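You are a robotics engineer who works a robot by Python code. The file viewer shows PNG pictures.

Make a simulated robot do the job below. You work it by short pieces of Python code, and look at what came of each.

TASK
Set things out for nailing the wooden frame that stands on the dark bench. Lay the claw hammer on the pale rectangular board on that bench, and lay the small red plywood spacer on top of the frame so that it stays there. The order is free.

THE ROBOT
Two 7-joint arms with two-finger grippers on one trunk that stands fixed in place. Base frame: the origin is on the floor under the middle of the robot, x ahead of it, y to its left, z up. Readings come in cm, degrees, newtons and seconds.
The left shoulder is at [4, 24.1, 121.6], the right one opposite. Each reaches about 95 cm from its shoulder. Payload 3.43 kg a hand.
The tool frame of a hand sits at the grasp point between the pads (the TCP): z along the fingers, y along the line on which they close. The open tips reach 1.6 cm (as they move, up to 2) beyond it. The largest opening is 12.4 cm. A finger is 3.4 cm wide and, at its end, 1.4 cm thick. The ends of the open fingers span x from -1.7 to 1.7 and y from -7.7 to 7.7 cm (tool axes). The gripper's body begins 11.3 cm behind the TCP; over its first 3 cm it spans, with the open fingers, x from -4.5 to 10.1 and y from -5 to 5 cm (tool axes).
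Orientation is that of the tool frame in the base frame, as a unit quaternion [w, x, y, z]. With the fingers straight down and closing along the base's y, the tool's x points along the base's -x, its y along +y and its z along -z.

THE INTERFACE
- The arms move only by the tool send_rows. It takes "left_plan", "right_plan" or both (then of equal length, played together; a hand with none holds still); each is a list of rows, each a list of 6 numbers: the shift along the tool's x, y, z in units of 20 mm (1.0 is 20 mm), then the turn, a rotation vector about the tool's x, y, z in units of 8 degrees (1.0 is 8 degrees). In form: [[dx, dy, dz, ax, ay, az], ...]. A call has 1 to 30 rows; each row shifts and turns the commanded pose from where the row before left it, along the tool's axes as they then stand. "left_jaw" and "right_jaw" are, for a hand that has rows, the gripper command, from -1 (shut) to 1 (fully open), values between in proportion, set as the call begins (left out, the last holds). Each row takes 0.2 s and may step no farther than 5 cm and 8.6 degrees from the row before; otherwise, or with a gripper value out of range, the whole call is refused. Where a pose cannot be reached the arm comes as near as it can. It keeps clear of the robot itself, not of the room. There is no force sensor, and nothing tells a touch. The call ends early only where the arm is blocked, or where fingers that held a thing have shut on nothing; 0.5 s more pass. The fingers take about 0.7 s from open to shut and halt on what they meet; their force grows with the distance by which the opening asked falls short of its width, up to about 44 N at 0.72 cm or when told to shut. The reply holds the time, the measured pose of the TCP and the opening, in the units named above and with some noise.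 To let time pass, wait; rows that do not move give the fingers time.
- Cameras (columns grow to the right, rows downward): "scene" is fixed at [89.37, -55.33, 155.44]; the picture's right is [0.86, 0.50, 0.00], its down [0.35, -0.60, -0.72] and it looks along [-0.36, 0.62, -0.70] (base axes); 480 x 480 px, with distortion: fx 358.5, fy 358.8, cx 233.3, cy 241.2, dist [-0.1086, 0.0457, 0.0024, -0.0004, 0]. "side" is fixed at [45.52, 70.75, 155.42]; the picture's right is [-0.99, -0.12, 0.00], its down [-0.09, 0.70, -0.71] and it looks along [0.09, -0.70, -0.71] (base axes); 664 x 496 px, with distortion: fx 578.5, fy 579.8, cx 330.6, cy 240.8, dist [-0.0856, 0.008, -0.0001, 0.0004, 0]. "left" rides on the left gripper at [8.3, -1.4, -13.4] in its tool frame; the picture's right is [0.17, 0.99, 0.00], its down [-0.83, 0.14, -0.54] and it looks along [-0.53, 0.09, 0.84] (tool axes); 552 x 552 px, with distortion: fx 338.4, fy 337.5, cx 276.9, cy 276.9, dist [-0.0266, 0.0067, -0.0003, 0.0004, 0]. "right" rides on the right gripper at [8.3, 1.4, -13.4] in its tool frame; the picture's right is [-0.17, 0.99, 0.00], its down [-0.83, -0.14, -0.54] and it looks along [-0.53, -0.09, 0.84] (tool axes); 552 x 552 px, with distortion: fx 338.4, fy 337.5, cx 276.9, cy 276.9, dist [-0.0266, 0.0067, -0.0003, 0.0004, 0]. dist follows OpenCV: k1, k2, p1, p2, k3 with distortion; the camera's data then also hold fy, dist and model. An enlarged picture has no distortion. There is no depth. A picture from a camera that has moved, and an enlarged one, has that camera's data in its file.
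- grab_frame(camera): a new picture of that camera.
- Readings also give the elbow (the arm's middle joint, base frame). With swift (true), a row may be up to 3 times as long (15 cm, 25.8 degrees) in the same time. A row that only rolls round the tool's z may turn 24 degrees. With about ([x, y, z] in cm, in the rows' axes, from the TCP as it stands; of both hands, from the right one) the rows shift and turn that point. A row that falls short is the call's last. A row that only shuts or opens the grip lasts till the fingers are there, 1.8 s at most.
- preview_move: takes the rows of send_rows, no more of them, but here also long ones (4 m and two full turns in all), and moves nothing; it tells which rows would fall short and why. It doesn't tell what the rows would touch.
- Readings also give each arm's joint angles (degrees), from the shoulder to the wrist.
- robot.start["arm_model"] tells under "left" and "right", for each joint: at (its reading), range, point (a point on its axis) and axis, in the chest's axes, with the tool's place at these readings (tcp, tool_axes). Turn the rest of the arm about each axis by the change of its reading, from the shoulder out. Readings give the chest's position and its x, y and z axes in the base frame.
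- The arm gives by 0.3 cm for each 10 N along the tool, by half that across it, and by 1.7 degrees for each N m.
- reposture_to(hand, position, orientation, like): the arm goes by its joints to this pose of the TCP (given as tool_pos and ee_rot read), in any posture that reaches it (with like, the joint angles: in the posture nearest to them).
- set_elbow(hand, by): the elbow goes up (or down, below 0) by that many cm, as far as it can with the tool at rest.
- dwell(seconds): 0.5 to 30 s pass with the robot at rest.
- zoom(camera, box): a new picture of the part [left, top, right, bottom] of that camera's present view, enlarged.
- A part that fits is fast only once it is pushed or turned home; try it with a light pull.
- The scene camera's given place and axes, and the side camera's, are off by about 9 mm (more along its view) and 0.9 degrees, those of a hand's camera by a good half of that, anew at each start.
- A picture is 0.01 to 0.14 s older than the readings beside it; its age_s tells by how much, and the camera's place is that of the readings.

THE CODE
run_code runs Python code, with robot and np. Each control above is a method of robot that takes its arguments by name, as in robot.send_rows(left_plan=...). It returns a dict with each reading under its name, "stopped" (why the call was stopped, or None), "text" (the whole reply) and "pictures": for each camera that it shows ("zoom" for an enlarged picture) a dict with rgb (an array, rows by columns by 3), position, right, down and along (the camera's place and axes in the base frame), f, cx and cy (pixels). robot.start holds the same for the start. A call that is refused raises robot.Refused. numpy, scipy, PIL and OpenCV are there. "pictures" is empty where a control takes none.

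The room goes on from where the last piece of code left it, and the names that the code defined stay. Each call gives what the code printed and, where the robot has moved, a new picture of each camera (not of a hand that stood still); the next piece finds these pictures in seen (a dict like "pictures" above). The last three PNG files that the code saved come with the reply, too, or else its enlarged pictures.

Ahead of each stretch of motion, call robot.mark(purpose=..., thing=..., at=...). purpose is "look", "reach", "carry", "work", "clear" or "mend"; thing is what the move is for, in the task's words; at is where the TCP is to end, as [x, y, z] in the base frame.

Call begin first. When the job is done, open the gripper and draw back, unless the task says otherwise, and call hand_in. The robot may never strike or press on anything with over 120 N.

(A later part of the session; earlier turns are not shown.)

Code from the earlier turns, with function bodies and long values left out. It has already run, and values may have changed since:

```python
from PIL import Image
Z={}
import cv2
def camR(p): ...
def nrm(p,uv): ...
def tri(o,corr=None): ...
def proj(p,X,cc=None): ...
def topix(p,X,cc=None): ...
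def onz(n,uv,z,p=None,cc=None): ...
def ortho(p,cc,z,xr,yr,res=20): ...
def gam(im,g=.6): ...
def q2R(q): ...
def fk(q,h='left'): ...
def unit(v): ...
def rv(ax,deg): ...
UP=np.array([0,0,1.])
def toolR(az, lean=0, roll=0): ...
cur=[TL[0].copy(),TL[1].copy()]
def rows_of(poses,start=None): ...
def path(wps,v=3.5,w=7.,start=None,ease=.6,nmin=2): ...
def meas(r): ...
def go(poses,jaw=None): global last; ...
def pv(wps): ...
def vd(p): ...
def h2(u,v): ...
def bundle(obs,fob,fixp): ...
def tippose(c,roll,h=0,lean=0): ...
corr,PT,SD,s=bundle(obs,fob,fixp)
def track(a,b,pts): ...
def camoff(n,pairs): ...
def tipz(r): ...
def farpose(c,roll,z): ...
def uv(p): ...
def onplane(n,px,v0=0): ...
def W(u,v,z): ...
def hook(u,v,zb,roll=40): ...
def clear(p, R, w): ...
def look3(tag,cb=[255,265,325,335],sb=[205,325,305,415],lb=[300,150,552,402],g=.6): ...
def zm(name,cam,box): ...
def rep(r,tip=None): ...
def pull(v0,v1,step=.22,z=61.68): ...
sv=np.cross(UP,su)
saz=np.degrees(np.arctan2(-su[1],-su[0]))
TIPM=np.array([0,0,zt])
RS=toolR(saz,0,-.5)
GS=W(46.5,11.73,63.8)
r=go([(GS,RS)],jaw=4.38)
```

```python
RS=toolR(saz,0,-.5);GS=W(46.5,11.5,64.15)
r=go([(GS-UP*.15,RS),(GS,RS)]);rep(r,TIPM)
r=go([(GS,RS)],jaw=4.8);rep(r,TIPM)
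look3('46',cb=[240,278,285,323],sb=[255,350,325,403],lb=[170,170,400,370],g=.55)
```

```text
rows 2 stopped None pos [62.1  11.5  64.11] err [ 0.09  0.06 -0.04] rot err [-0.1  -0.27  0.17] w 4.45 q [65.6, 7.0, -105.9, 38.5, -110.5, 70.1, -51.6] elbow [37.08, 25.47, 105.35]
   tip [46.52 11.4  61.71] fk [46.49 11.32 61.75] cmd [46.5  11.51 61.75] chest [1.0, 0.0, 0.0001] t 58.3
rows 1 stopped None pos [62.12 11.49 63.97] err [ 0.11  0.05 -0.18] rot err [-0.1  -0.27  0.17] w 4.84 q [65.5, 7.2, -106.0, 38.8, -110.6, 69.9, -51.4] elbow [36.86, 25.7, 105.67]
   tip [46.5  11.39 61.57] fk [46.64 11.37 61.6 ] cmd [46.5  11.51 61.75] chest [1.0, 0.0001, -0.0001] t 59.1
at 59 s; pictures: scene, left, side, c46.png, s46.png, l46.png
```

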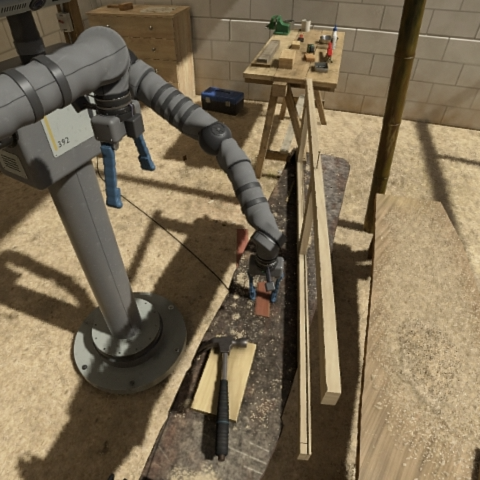

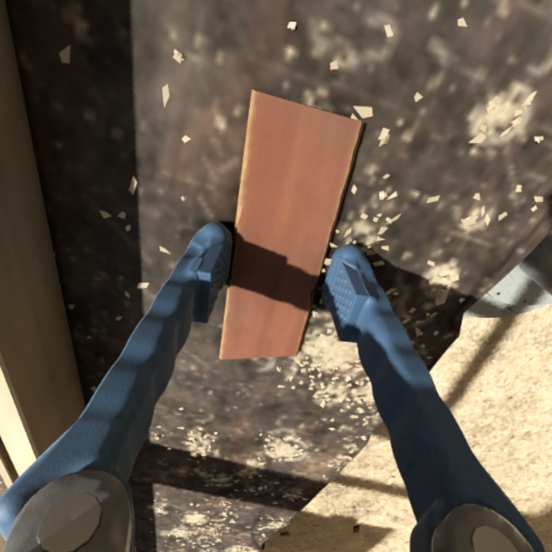

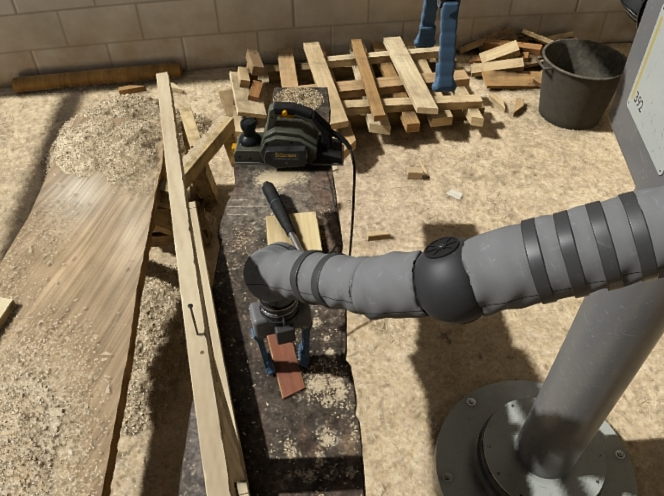

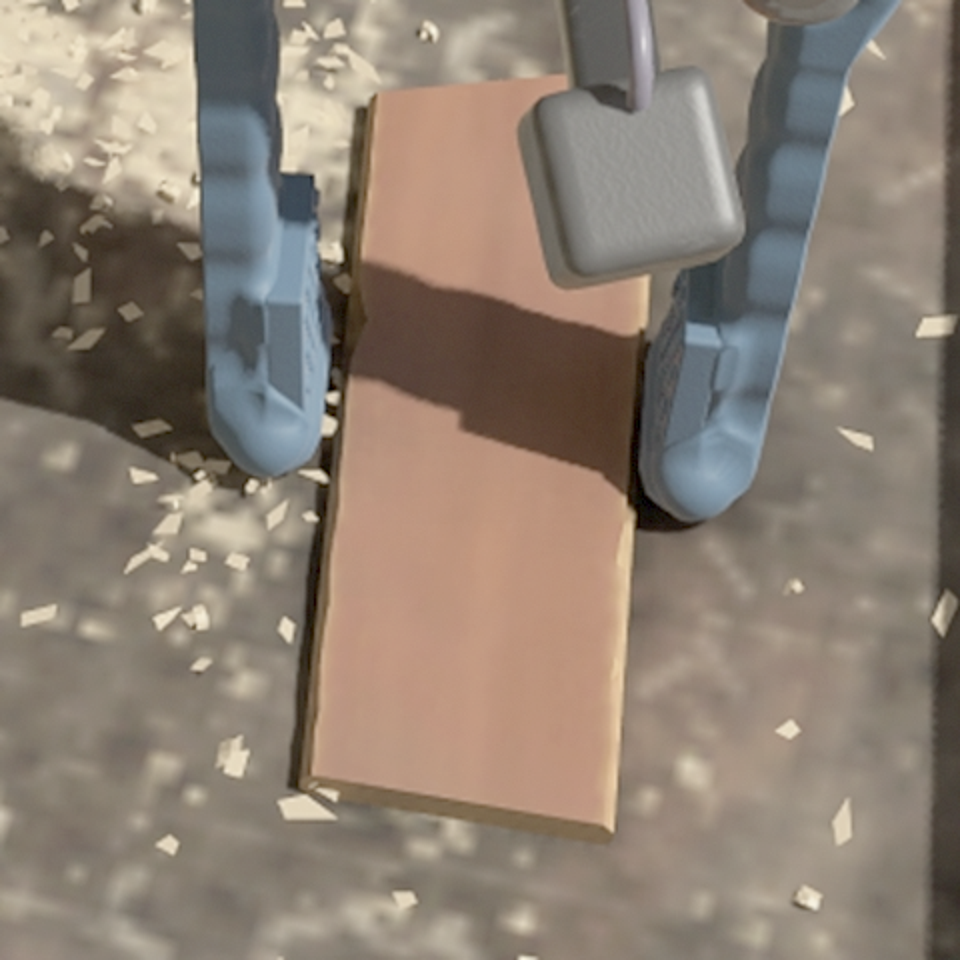

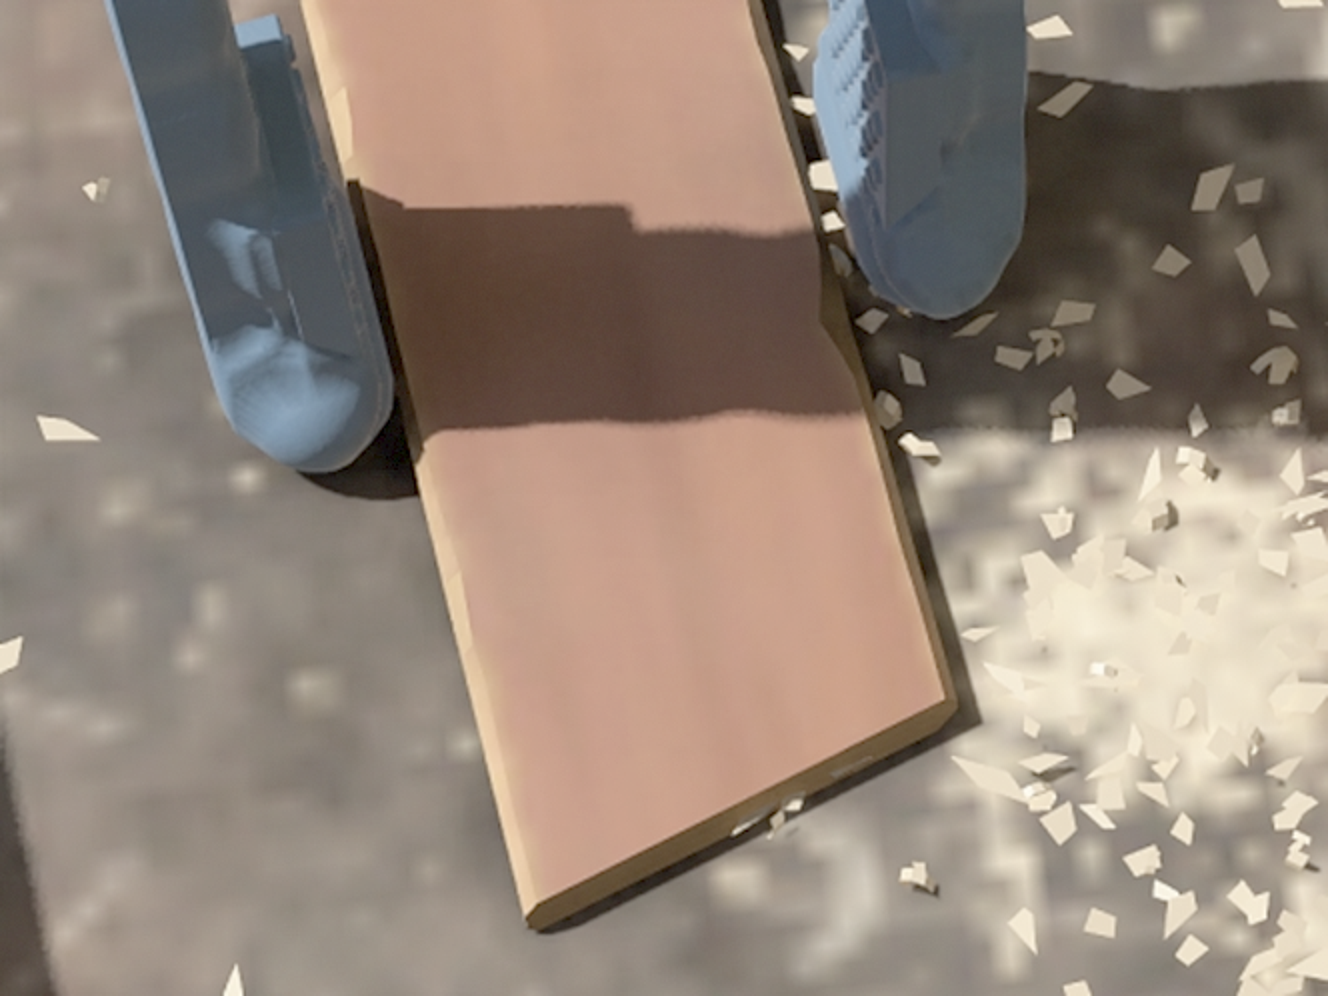

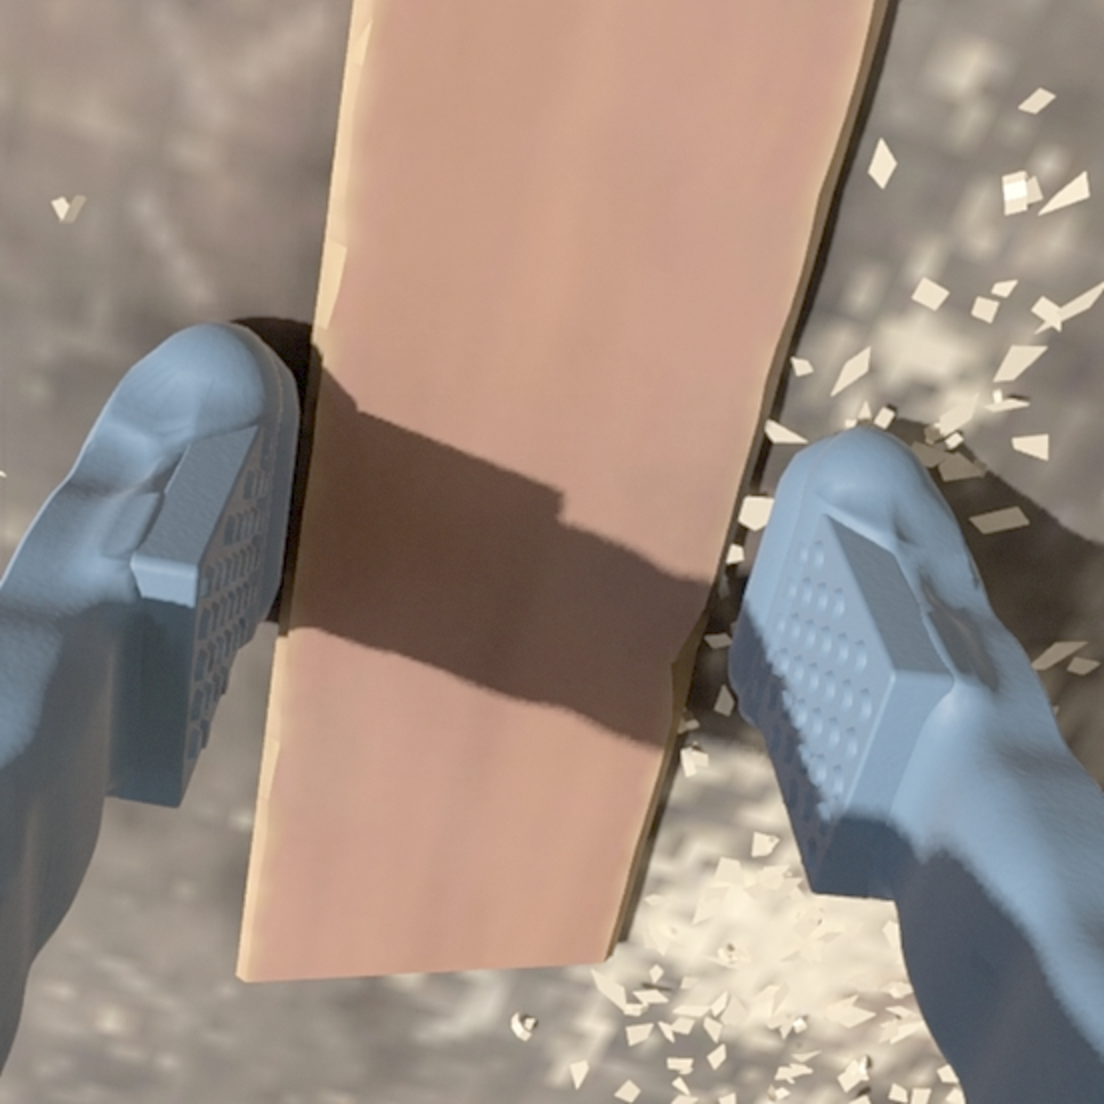

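```python
robot.mark(purpose='reach',thing='small red plywood spacer',at=GS.round(1).tolist())
r=go([(GS,RS)],jaw=4.05);rep(r,TIPM)
look3('47',cb=[240,278,285,323],sb=[255,350,325,403],lb=[170,170,400,370],g=.55)
```

```text
rows 1 stopped None pos [61.99 11.44 64.37] err [-0.02  0.    0.22] rot err [ 0.03 -0.49  0.17] w 4.02 q [65.8, 7.4, -106.0, 39.5, -110.8, 70.0, -50.9] elbow [37.09, 25.87, 105.82]
   tip [46.51 11.52 61.97] fk [46.49 11.37 61.87] cmd [46.5  11.51 61.75] chest [1.0, 0.0001, 0.0003] t 59.8
at 60 s; pictures: scene, left, side, c47.png, s47.png, l47.png
```

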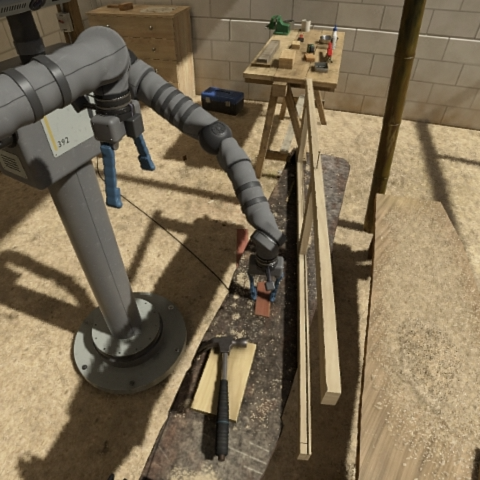

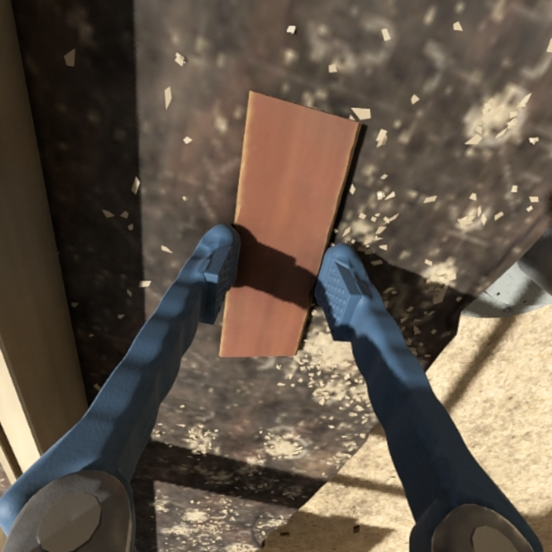

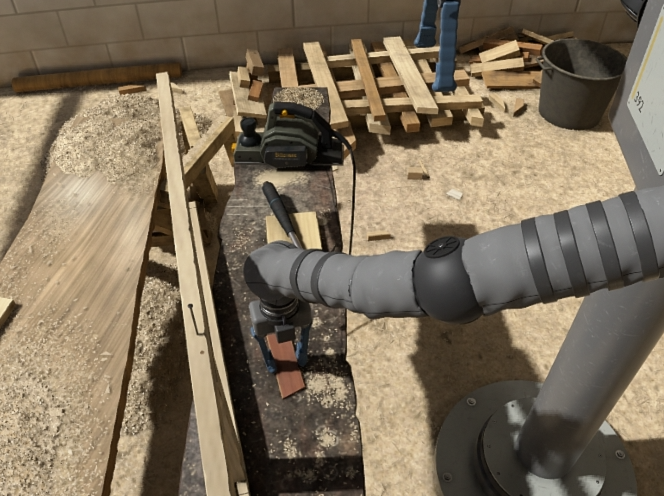

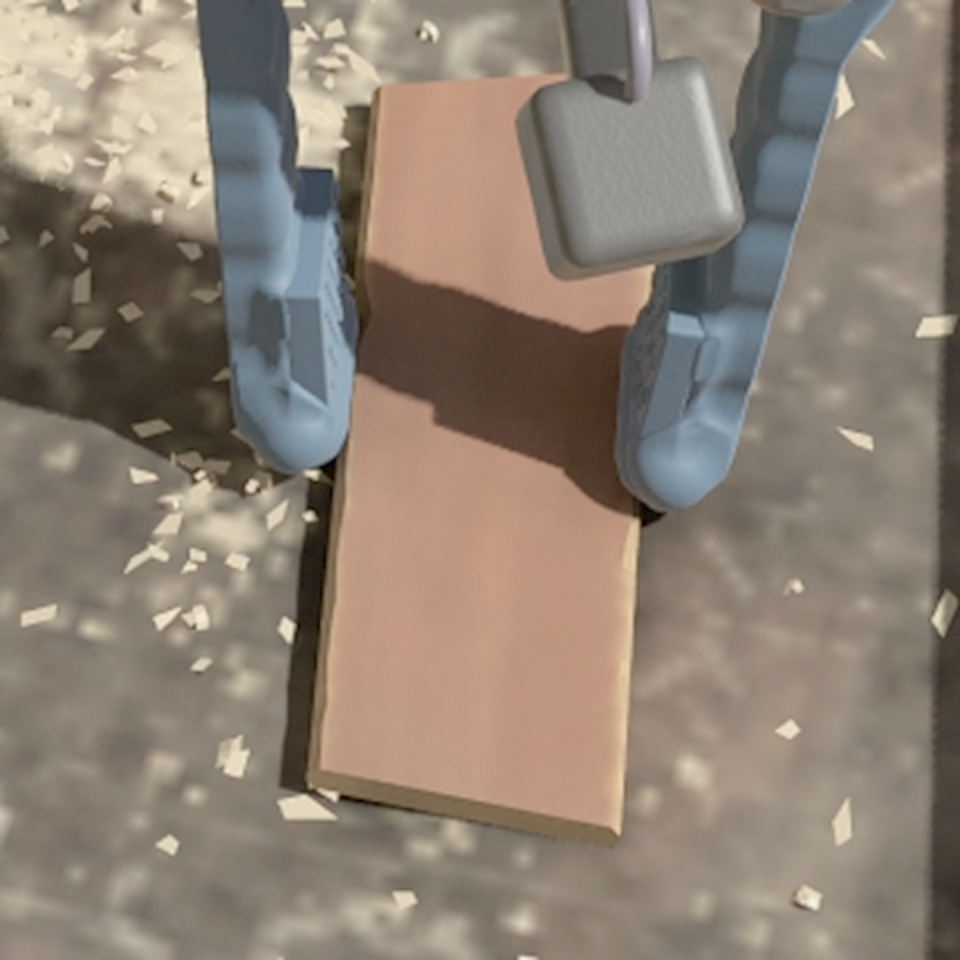

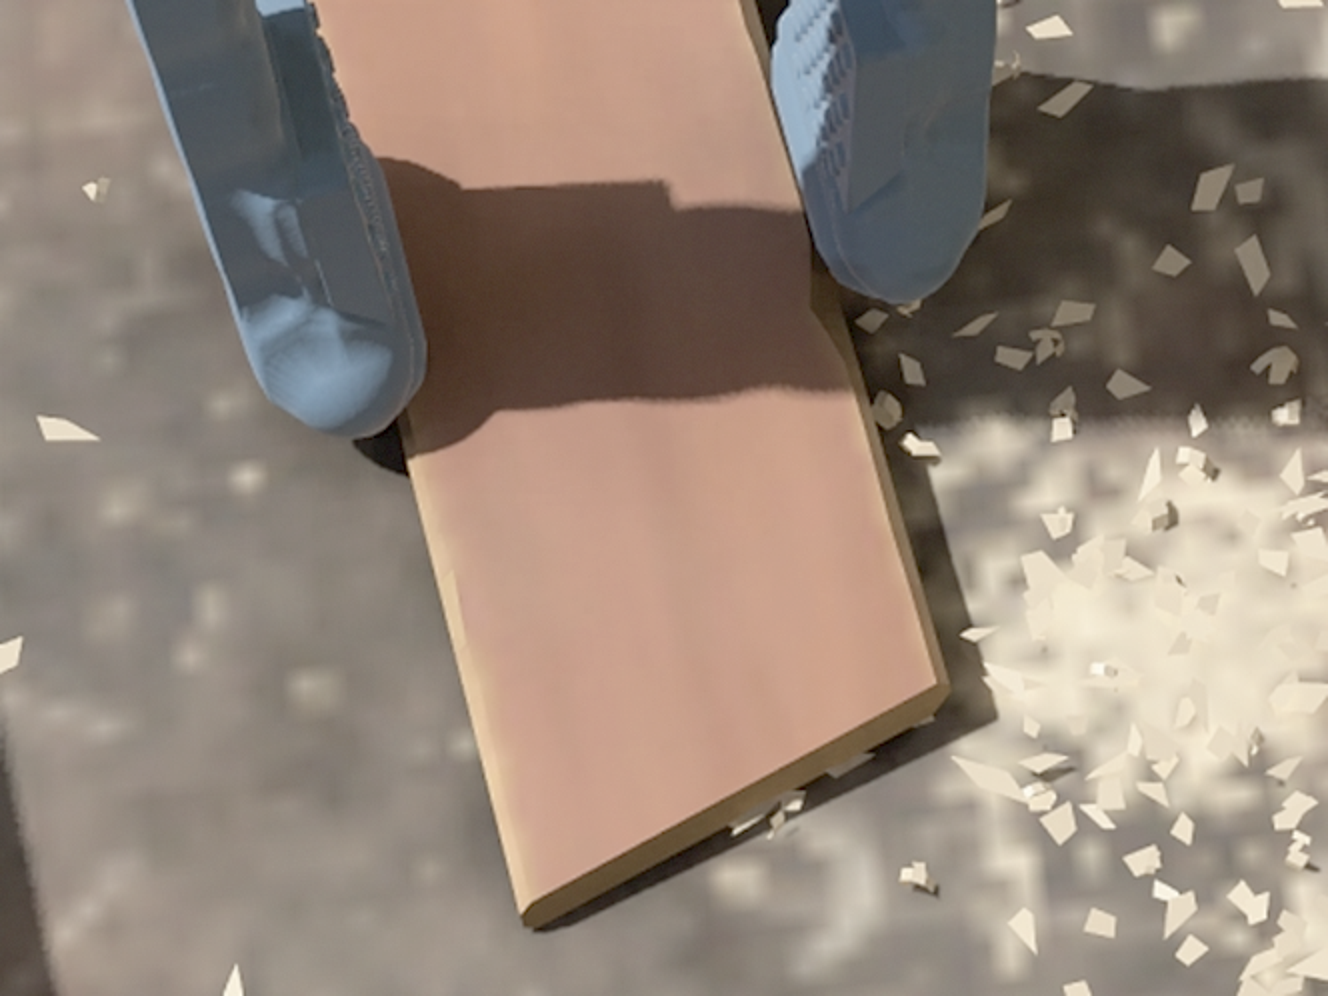

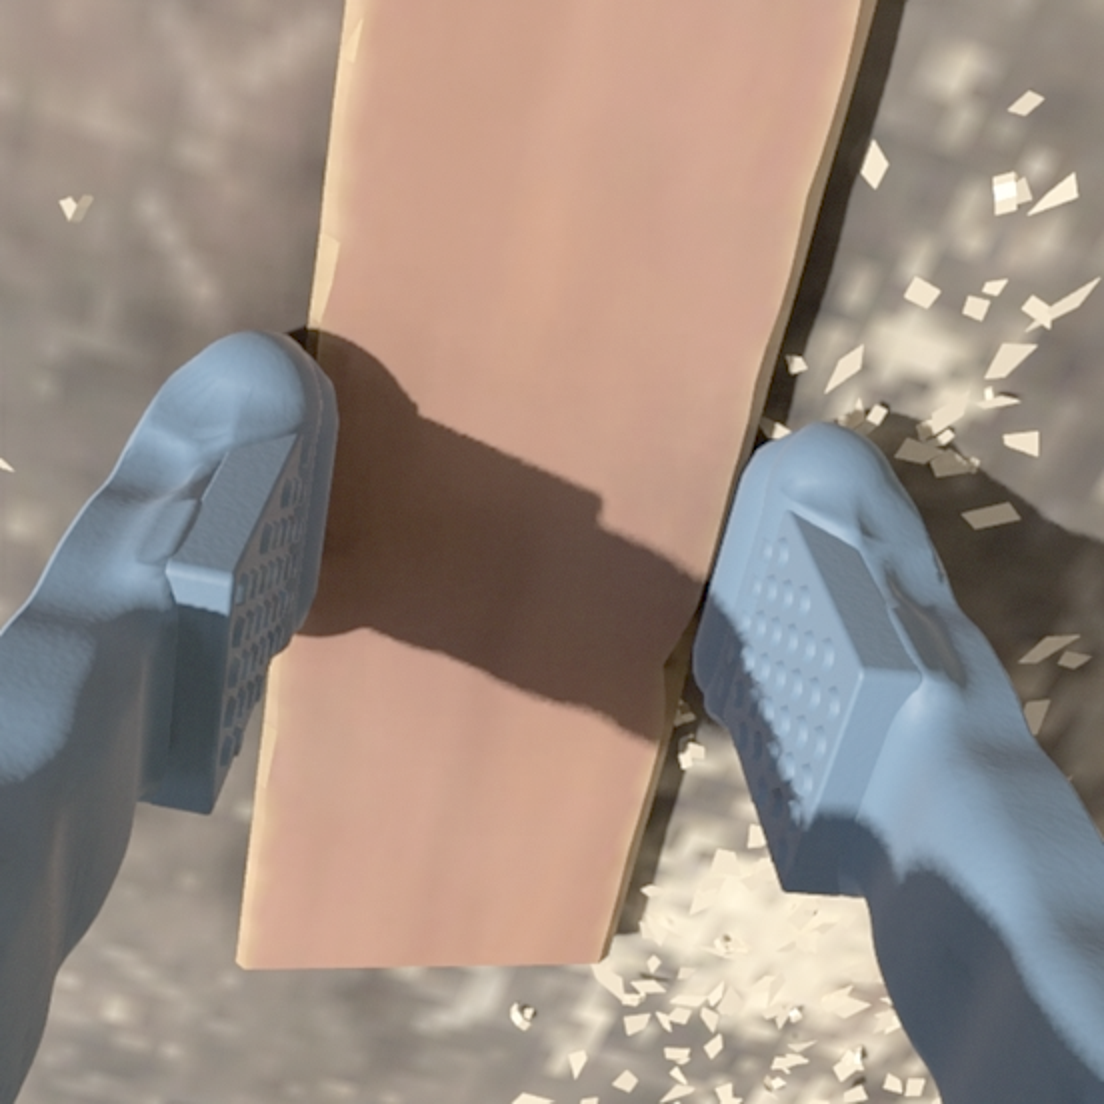

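```python
a=ortho(Z['s1'],corr['s'],61.7,(44,68),(-12,28),26);b=ortho(Z['r2'],corr['r'],61.7,(44,68),(-12,28),26);c=ortho(Z['c1'],corr['c'],61.7,(44,68),(-12,28),26)
Image.fromarray(gam(a)).save('o1.png');Image.fromarray(gam(b)).save('o2.png');Image.fromarray(gam(c)).save('o3.png')
```

```text
at 60 s; pictures: o1.png, o2.png, o3.png
```

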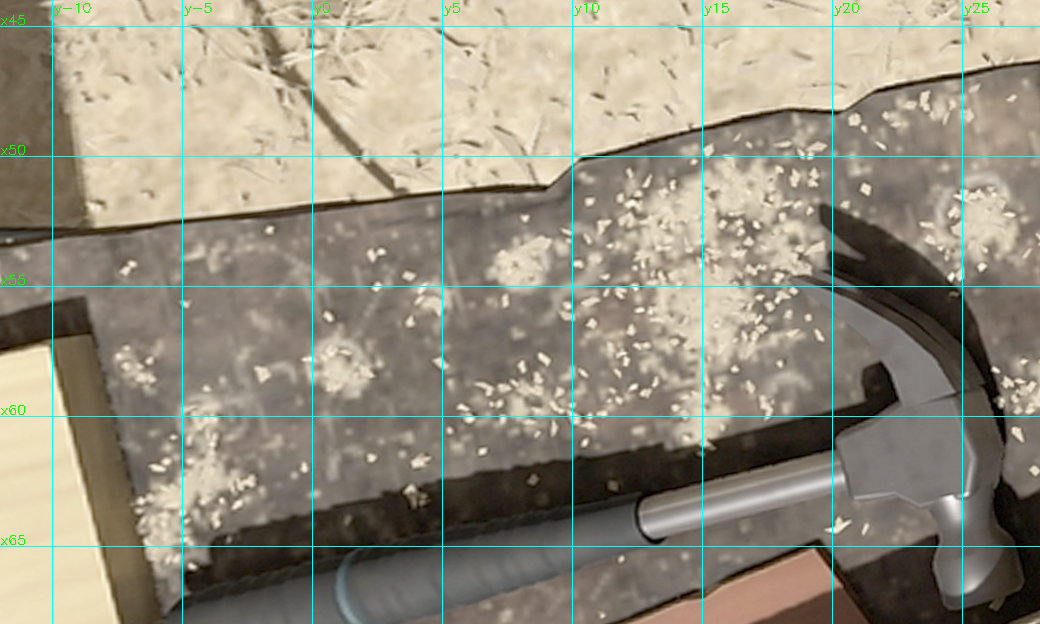

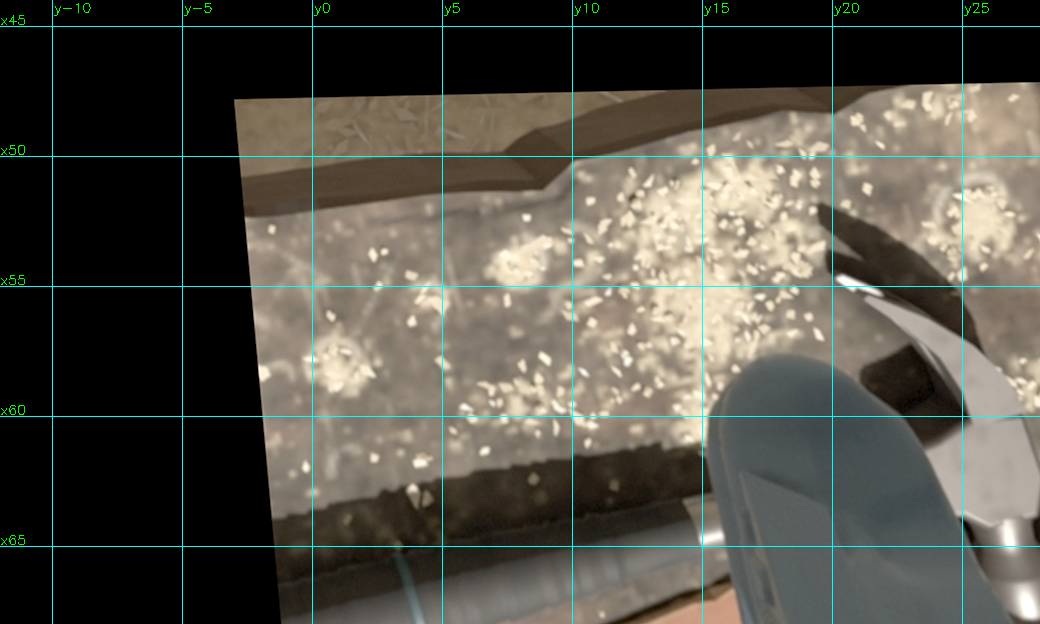

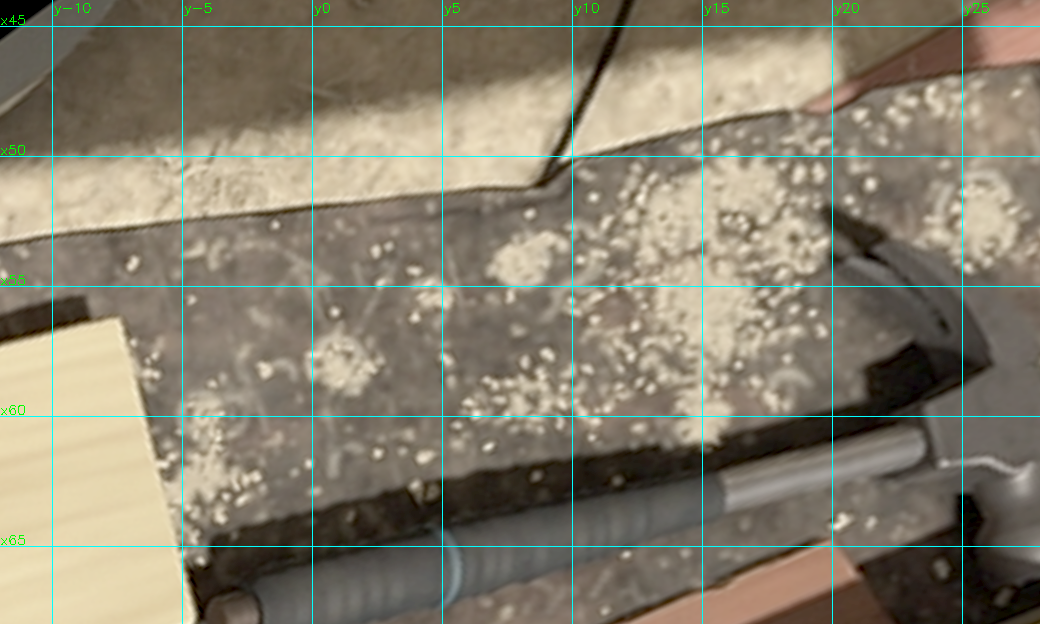

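```python
c0=W(46.45,11.3,64.0)
def cage(sd,z=64.02):
    d0=4.4;rho=6.0
    h0=np.arctan2(sv[1],sv[0]);p=c0+sv*min(sd,d0);th=max(0,sd-d0)/rho
    p=p+rho*np.array([np.sin(h0+th)-np.sin(h0),-np.cos(h0+th)+np.cos(h0),0]);p[2]=z
    return (p,toolR(saz+np.degrees(th),0,-.7))
SE=4.4+6*np.radians(76)
print(cage(SE)[0]);t=pv([cage(x) for x in np.linspace(0,SE,12)])
robot.mark(purpose='mend',thing='small red plywood spacer',at=c0.round(1).tolist())
r=go([(GS+UP*.3,RS)])
r=go([cage(0,64.45),cage(0,64.45),cage(0,64.2),cage(0,64.05)],jaw=4.6);rep(r,TIPM)
robot.mark(purpose='work',thing='small red plywood spacer',at=cage(SE)[0].round(1).tolist())
def slide(s0,s1,step=.22,z=64.02):
    n=int(round((s1-s0)/step))+1
    wt=np.minimum(1,np.minimum(np.arange(n)+1.2,n-np.arange(n)+1)/3);vs=s0+np.cumsum(wt)/wt.sum()*(s1-s0)
    return rep(go([cage(v,z) for v in vs]),TIPM)
a=slide(0,2.5,.19)
zm('c48','scene',[220,265,290,335]);zm('s48','side',[255,320,365,410])
```

```text
[54.47615281  3.38427549 64.02      ]
every row is in reach
rows 1 stopped None pos [62.09 11.7  64.51] err [0.08 0.26 0.06] rot err [-0.   -0.33  0.17] w 4.02 q [66.0, 7.7, -106.1, 40.0, -110.8, 70.1, -50.7] elbow [37.06, 26.06, 105.87]
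rows 4 stopped None pos [62.28 11.67 64.1 ] err [0.07 0.2  0.05] rot err [-0.02 -0.04  0.17] w 4.63 q [65.4, 6.6, -105.7, 37.3, -109.9, 70.4, -52.9] elbow [36.77, 25.67, 105.62]
   tip [46.61 11.18 61.7 ] fk [46.52 11.3  61.67] cmd [46.45 11.32 61.65] chest [1.0, 0.0, 0.0] t 61.6
rows 14 stopped None pos [60.12 10.64 64.31] err [0.22 0.12 0.29] rot err [ 0.14 -0.84  0.17] w 4.63 q [66.7, 10.4, -107.3, 48.7, -113.5, 69.2, -43.4] elbow [37.0, 27.75, 106.17]
   tip [46.49 13.55 61.91] fk [46.41 13.51 62.02] cmd [46.46 13.82 61.62] chest [1.0, 0.0, 0.0002] t 64.7
at 65 s; pictures: scene, left, side, c48.png, s48.png
```

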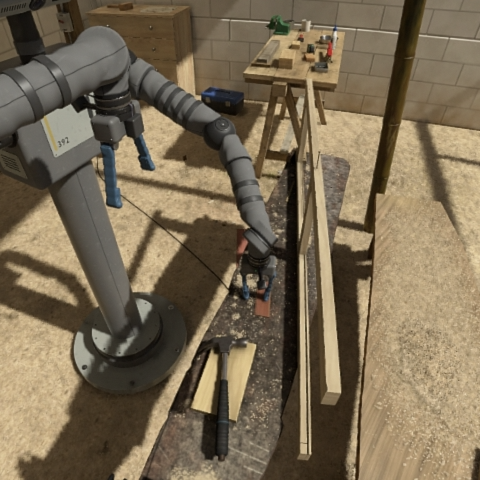

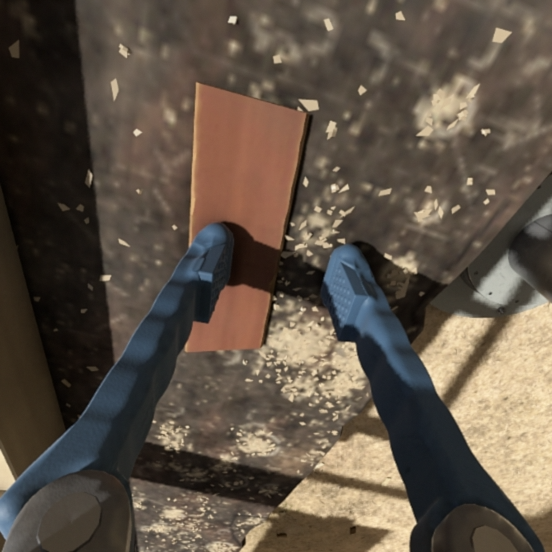

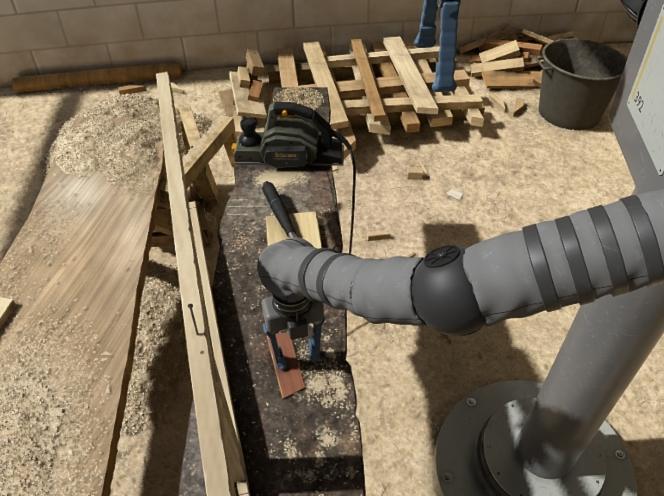

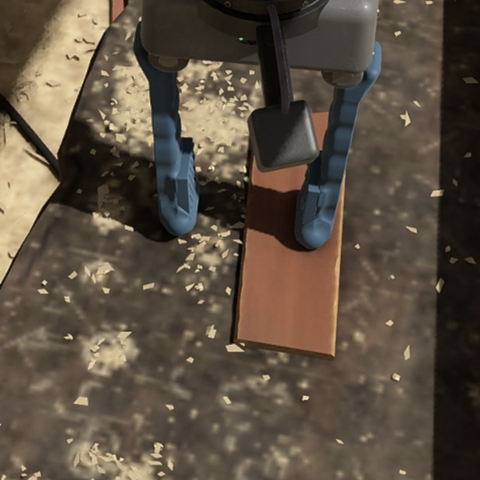

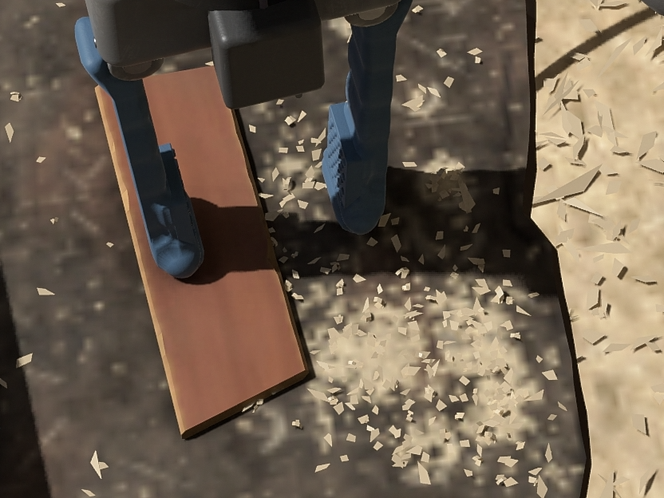

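```python
TIPW=np.array([0,3.1,1.63])
def spacer_pose(name='sp',cams=(('side',[230,290,400,420]),('scene',[195,245,305,355])),show=True,init=None):
    # fit the known outline to the red area seen in the fixed and hand cameras
    pics=[(zm(c[0][0].replace('s','s' if c[0]=='side' else 'c')+name,c[0],c[1]),corr['s' if c[0]=='side' else 'c']) for c in cams]
    pics.append((robot.grab_frame(camera='left')['pictures']['left'],corr['l']))
    xr=(42,70);yr=(-6,24);res=16
    ims=[ortho(p,cc,62.12,xr,yr,res) for p,cc in pics]
    M=np.zeros(ims[0].shape[:2],bool)
    for im in ims:
        f=cv2.GaussianBlur(im,(3,3),0).astype(float);m=((f[...,0]>1.38*f[...,1])&(f[...,0]>45)).astype('u1')
        m=cv2.morphologyEx(cv2.morphologyEx(m,cv2.MORPH_CLOSE,np.ones((7,7))),cv2.MORPH_OPEN,np.ones((7,7)));M|=m>0
    n,lab,st,_=cv2.connectedComponentsWithStats(M.astype('u1'));k=1+st[1:,4].argmax()
    rr,cc=np.nonzero(lab==k);P=np.c_[xr[0]+rr/res,yr[0]+cc/res]
    (cx,cy),(a,b),ang=cv2.minAreaRect(P.astype('f'))
    if a<b: a,b,ang=b,a,ang+90
    ang=(ang-70)%180+70;ax=np.array([np.cos(np.radians(ang)),np.sin(np.radians(ang)),0])
    c=np.array([cx,cy,62.12])-ax*.2
    print('spacer centre',c.round(2),'axis',round(ang,1),'size',round(a,2),round(b,2),'area',round(len(P)/res**2,1))
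    if show: Image.fromarray(gam(np.hstack(ims),.7)).save('map.png')
    return c,ang
sc,sa=spacer_pose()
def dirv(a): return np.array([np.cos(np.radians(a)),np.sin(np.radians(a)),0])
def pusher(c,a,e=5.3,gap=0,zb=61.62,roll=19):
    R=toolR(a-180,0,roll);p=c+dirv(a)*e-dirv(a+90)*(2.23+.85+gap);p[2]=zb+.72
    return (p-R@TIPW,R)
def arc(c,a,rho,th):
    cen=c-dirv(a)*rho;return cen+dirv(a+th)*rho,a+th
p1=(cur[0]+UP*.9,cur[1])
ps=[p1]+path([pusher(sc,sa,1.5,-6,63.4,5),pusher(sc,sa,5,-.4,63.1,17.5),pusher(sc,sa,5.3,.5,62.5)],v=1.8,start=p1)+[pusher(sc,sa,5.3,.5,z) for z in (62.05,61.8)]
print([clear(p,R,4.6) for p,R in ps],[round(float((p+R@TIPW)[2]-.72),1) for p,R in ps])
t=pv(ps+[pusher(*arc(sc,sa,11,th)) for th in range(0,75,8)]);print(arc(sc,sa,11,70))
```

```text
spacer centre [63.71  7.69 62.12] axis 112.9 size 7.03 4.51 area 27.3
[8.53, 8.42, 8.18, 7.15, 5.92, 4.47, 2.98, 1.89, 1.19, 1.19, 1.19] [62.6, 62.9, 63.2, 63.4, 63.4, 63.3, 63.2, 63.1, 62.5, 62.0, 61.8]
every row is in reach
(array([57.00309705, -3.00231314, 62.12      ]), 182.90577125549316)
at 65 s; pictures: scene, side, ssp.png, csp.png, map.png
```

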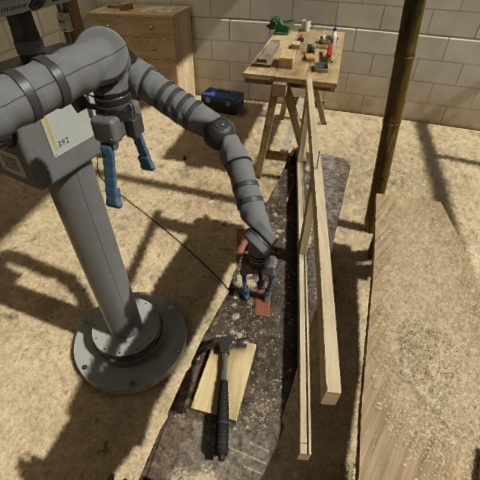

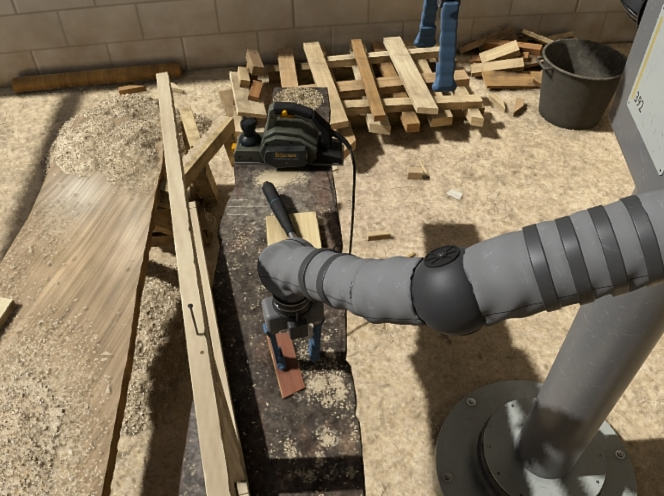

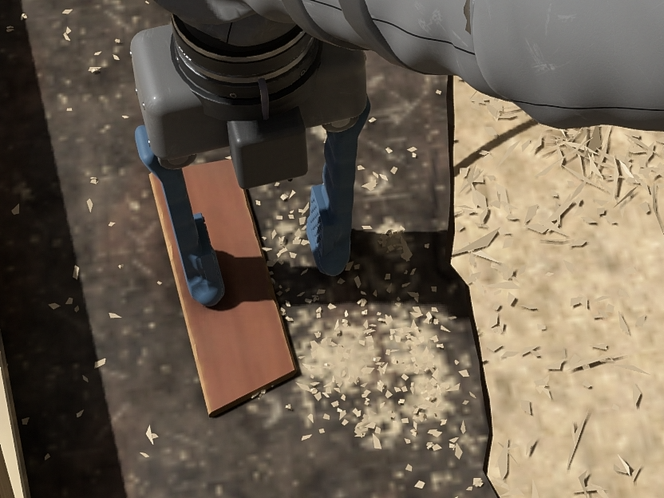

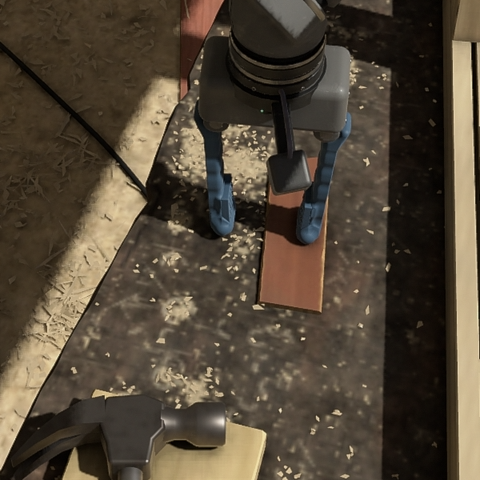

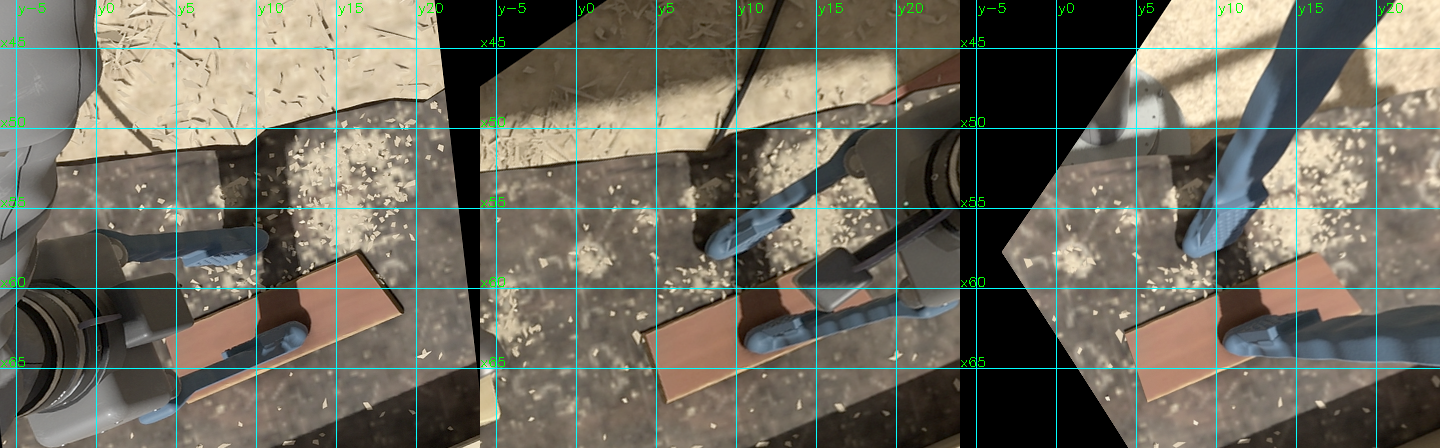

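```python
sc=np.array([62.29,11.30,62.12]);sa=112.4
ps=[p1]+path([pusher(sc,sa,1.5,-6,63.4,5),pusher(sc,sa,5,-.4,63.1,17.5),pusher(sc,sa,5.3,.5,62.5)],v=1.8,start=p1)+[pusher(sc,sa,5.3,.5,z) for z in (62.05,61.8,61.65)]
print(min(clear(p,R,4.6) for p,R in ps))
t=pv(ps+[pusher(*arc(sc,sa,11,th)) for th in range(0,75,8)]);print(arc(sc,sa,11,70))
if 'every row is in reach' in t['text']:
    robot.mark(purpose='mend',thing='small red plywood spacer',at=ps[-1][0].round(1).tolist())
    r=go(ps);rep(r,TIPW)
    robot.mark(purpose='work',thing='small red plywood spacer',at=pusher(*arc(sc,sa,11,68))[0].round(1).tolist())
    r=go([pusher(sc,sa,5.3,g,z) for g,z in [(.42,61.6),(.3,61.55),(.15,61.52),(0,61.52)]]+[pusher(*arc(sc,sa,11,th),zb=61.52) for th in np.arange(1,11)*.6]);rep(r,TIPW)
    spacer_pose()
```

```text
1.07
every row is in reach
(array([55.49142301,  0.66936144, 62.12      ]), 182.4)
rows 10 stopped None pos [65.69 18.53 64.95] err [-0.11  0.05  0.03] rot err [-0.11 -0.12  0.16] w 4.63 q [68.6, 17.4, -112.7, 57.0, -131.5, 58.0, -24.0] elbow [36.83, 32.18, 107.5]
   tip [51.63  7.77 61.68] fk [51.58  7.75 61.61] cmd [51.56  7.7  61.65] chest [1.0, 0.0, 0.0] t 67.0
rows 14 stopped None pos [63.49 18.18 64.95] err [-0.06  0.11  0.16] rot err [ 0.07 -0.19 -0.27] w 4.58 q [69.1, 18.7, -113.7, 63.0, -136.4, 61.8, -13.7] elbow [36.86, 33.3, 107.69]
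   tip [51.93  9.92 61.67] fk [51.88  9.91 61.63] cmd [51.8   9.92 61.52] chest [1.0, 0.0, 0.0] t 70.1
spacer centre [61.88 10.04 62.12] axis 121.8 size 13.1 4.79 area 54.5
at 70 s; pictures: scene, left, side, ssp.png, csp.png, map.png
```

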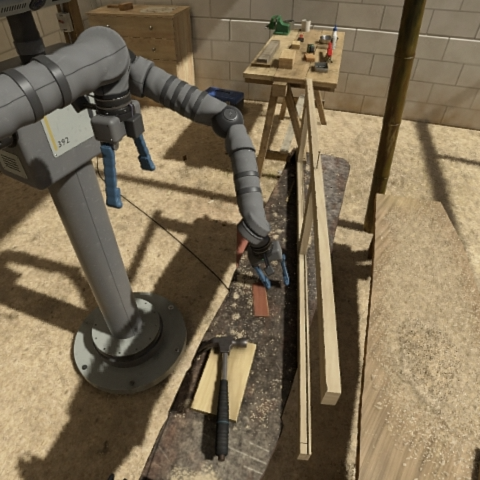

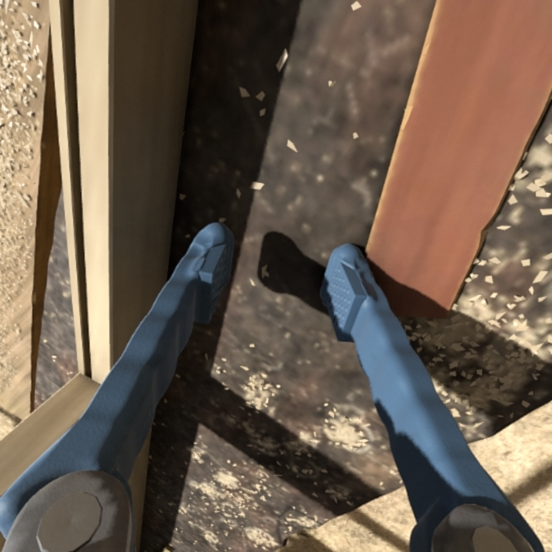

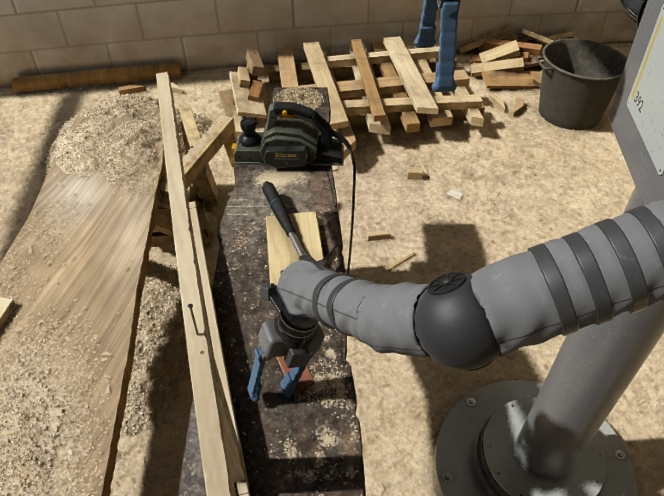

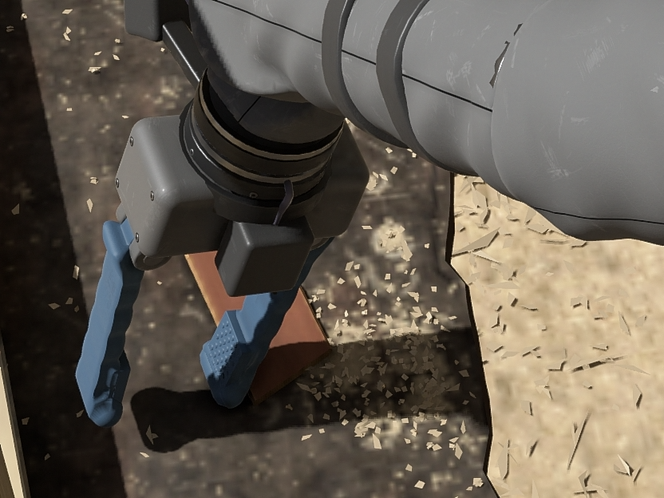

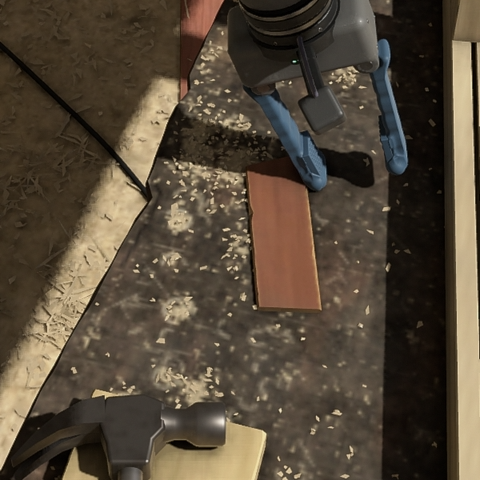

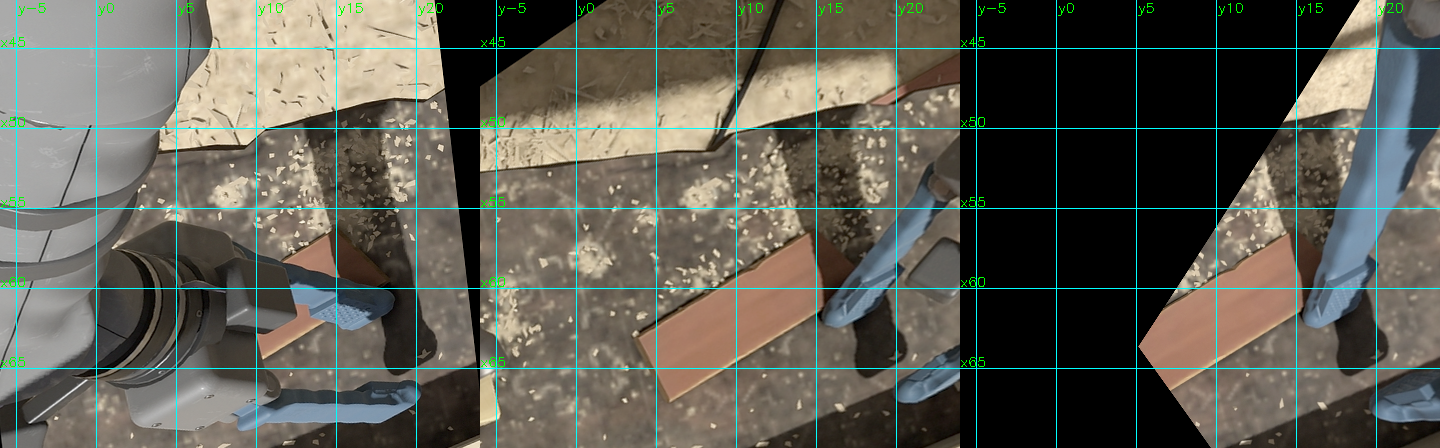

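```python
def frommap(A,B,C,D):
    f=lambda p:np.array([42+p[1]/16,-6+(p[0]%480)/16,62.12]);A,B,C,D=map(f,(A,B,C,D));d=C+D-A-B
    return (A+B+C+D)/4,np.degrees(np.arctan2(d[1],d[0]))%360
sc,sa=frommap((670,401),(635,338),(331,231),(391,282));print(sc,sa)
RHO=13.5;print(arc(sc,sa,RHO,177-sa))
ps=[pusher(sc,sa,e,g,61.6) for e,g in [(5,.08),(4.5,.12),(3.9,.14),(3.3,.14),(2.8,.12),(2.45,.08)]]+[pusher(sc,sa,2.3,0,61.54)]
ths=np.cumsum([.5,.7]+[.85]*18+[.6])
ps+=[pusher(*arc(sc,sa,RHO,th),e=2.3,zb=61.52) for th in ths]
robot.mark(purpose='work',thing='small red plywood spacer',at=pusher(*arc(sc,sa,RHO,177-sa),e=2.3)[0].round(1).tolist())
r=go(ps);rep(r,TIPW);print('expected',arc(sc,sa,RHO,ths[-1]))
spacer_pose()
```

```text
[61.5625   10.671875 62.12    ] 120.94140156656215
(array([55.02217681, -0.20045319, 62.12      ]), np.float64(177.0))
rows 28 stopped None pos [60.44 13.84 64.92] err [0.02 0.11 0.13] rot err [ 0.06 -0.12 -0.1 ] w 4.58 q [68.5, 12.4, -113.4, 62.3, -139.1, 73.8, 4.7] elbow [37.25, 29.32, 107.07]
   tip [48.3  14.19 61.64] fk [48.38 14.2  61.7 ] cmd [48.2  14.25 61.52] chest [1.0, 0.0, 0.0001] t 76.0
expected (array([58.46469562,  8.11902284, 62.12      ]), np.float64(138.04140156656214))
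spacer centre [59.42  7.41 62.12] axis 137.0 size 12.56 4.79 area 46.2
at 76 s; pictures: scene, left, side, ssp.png, csp.png, map.png
```

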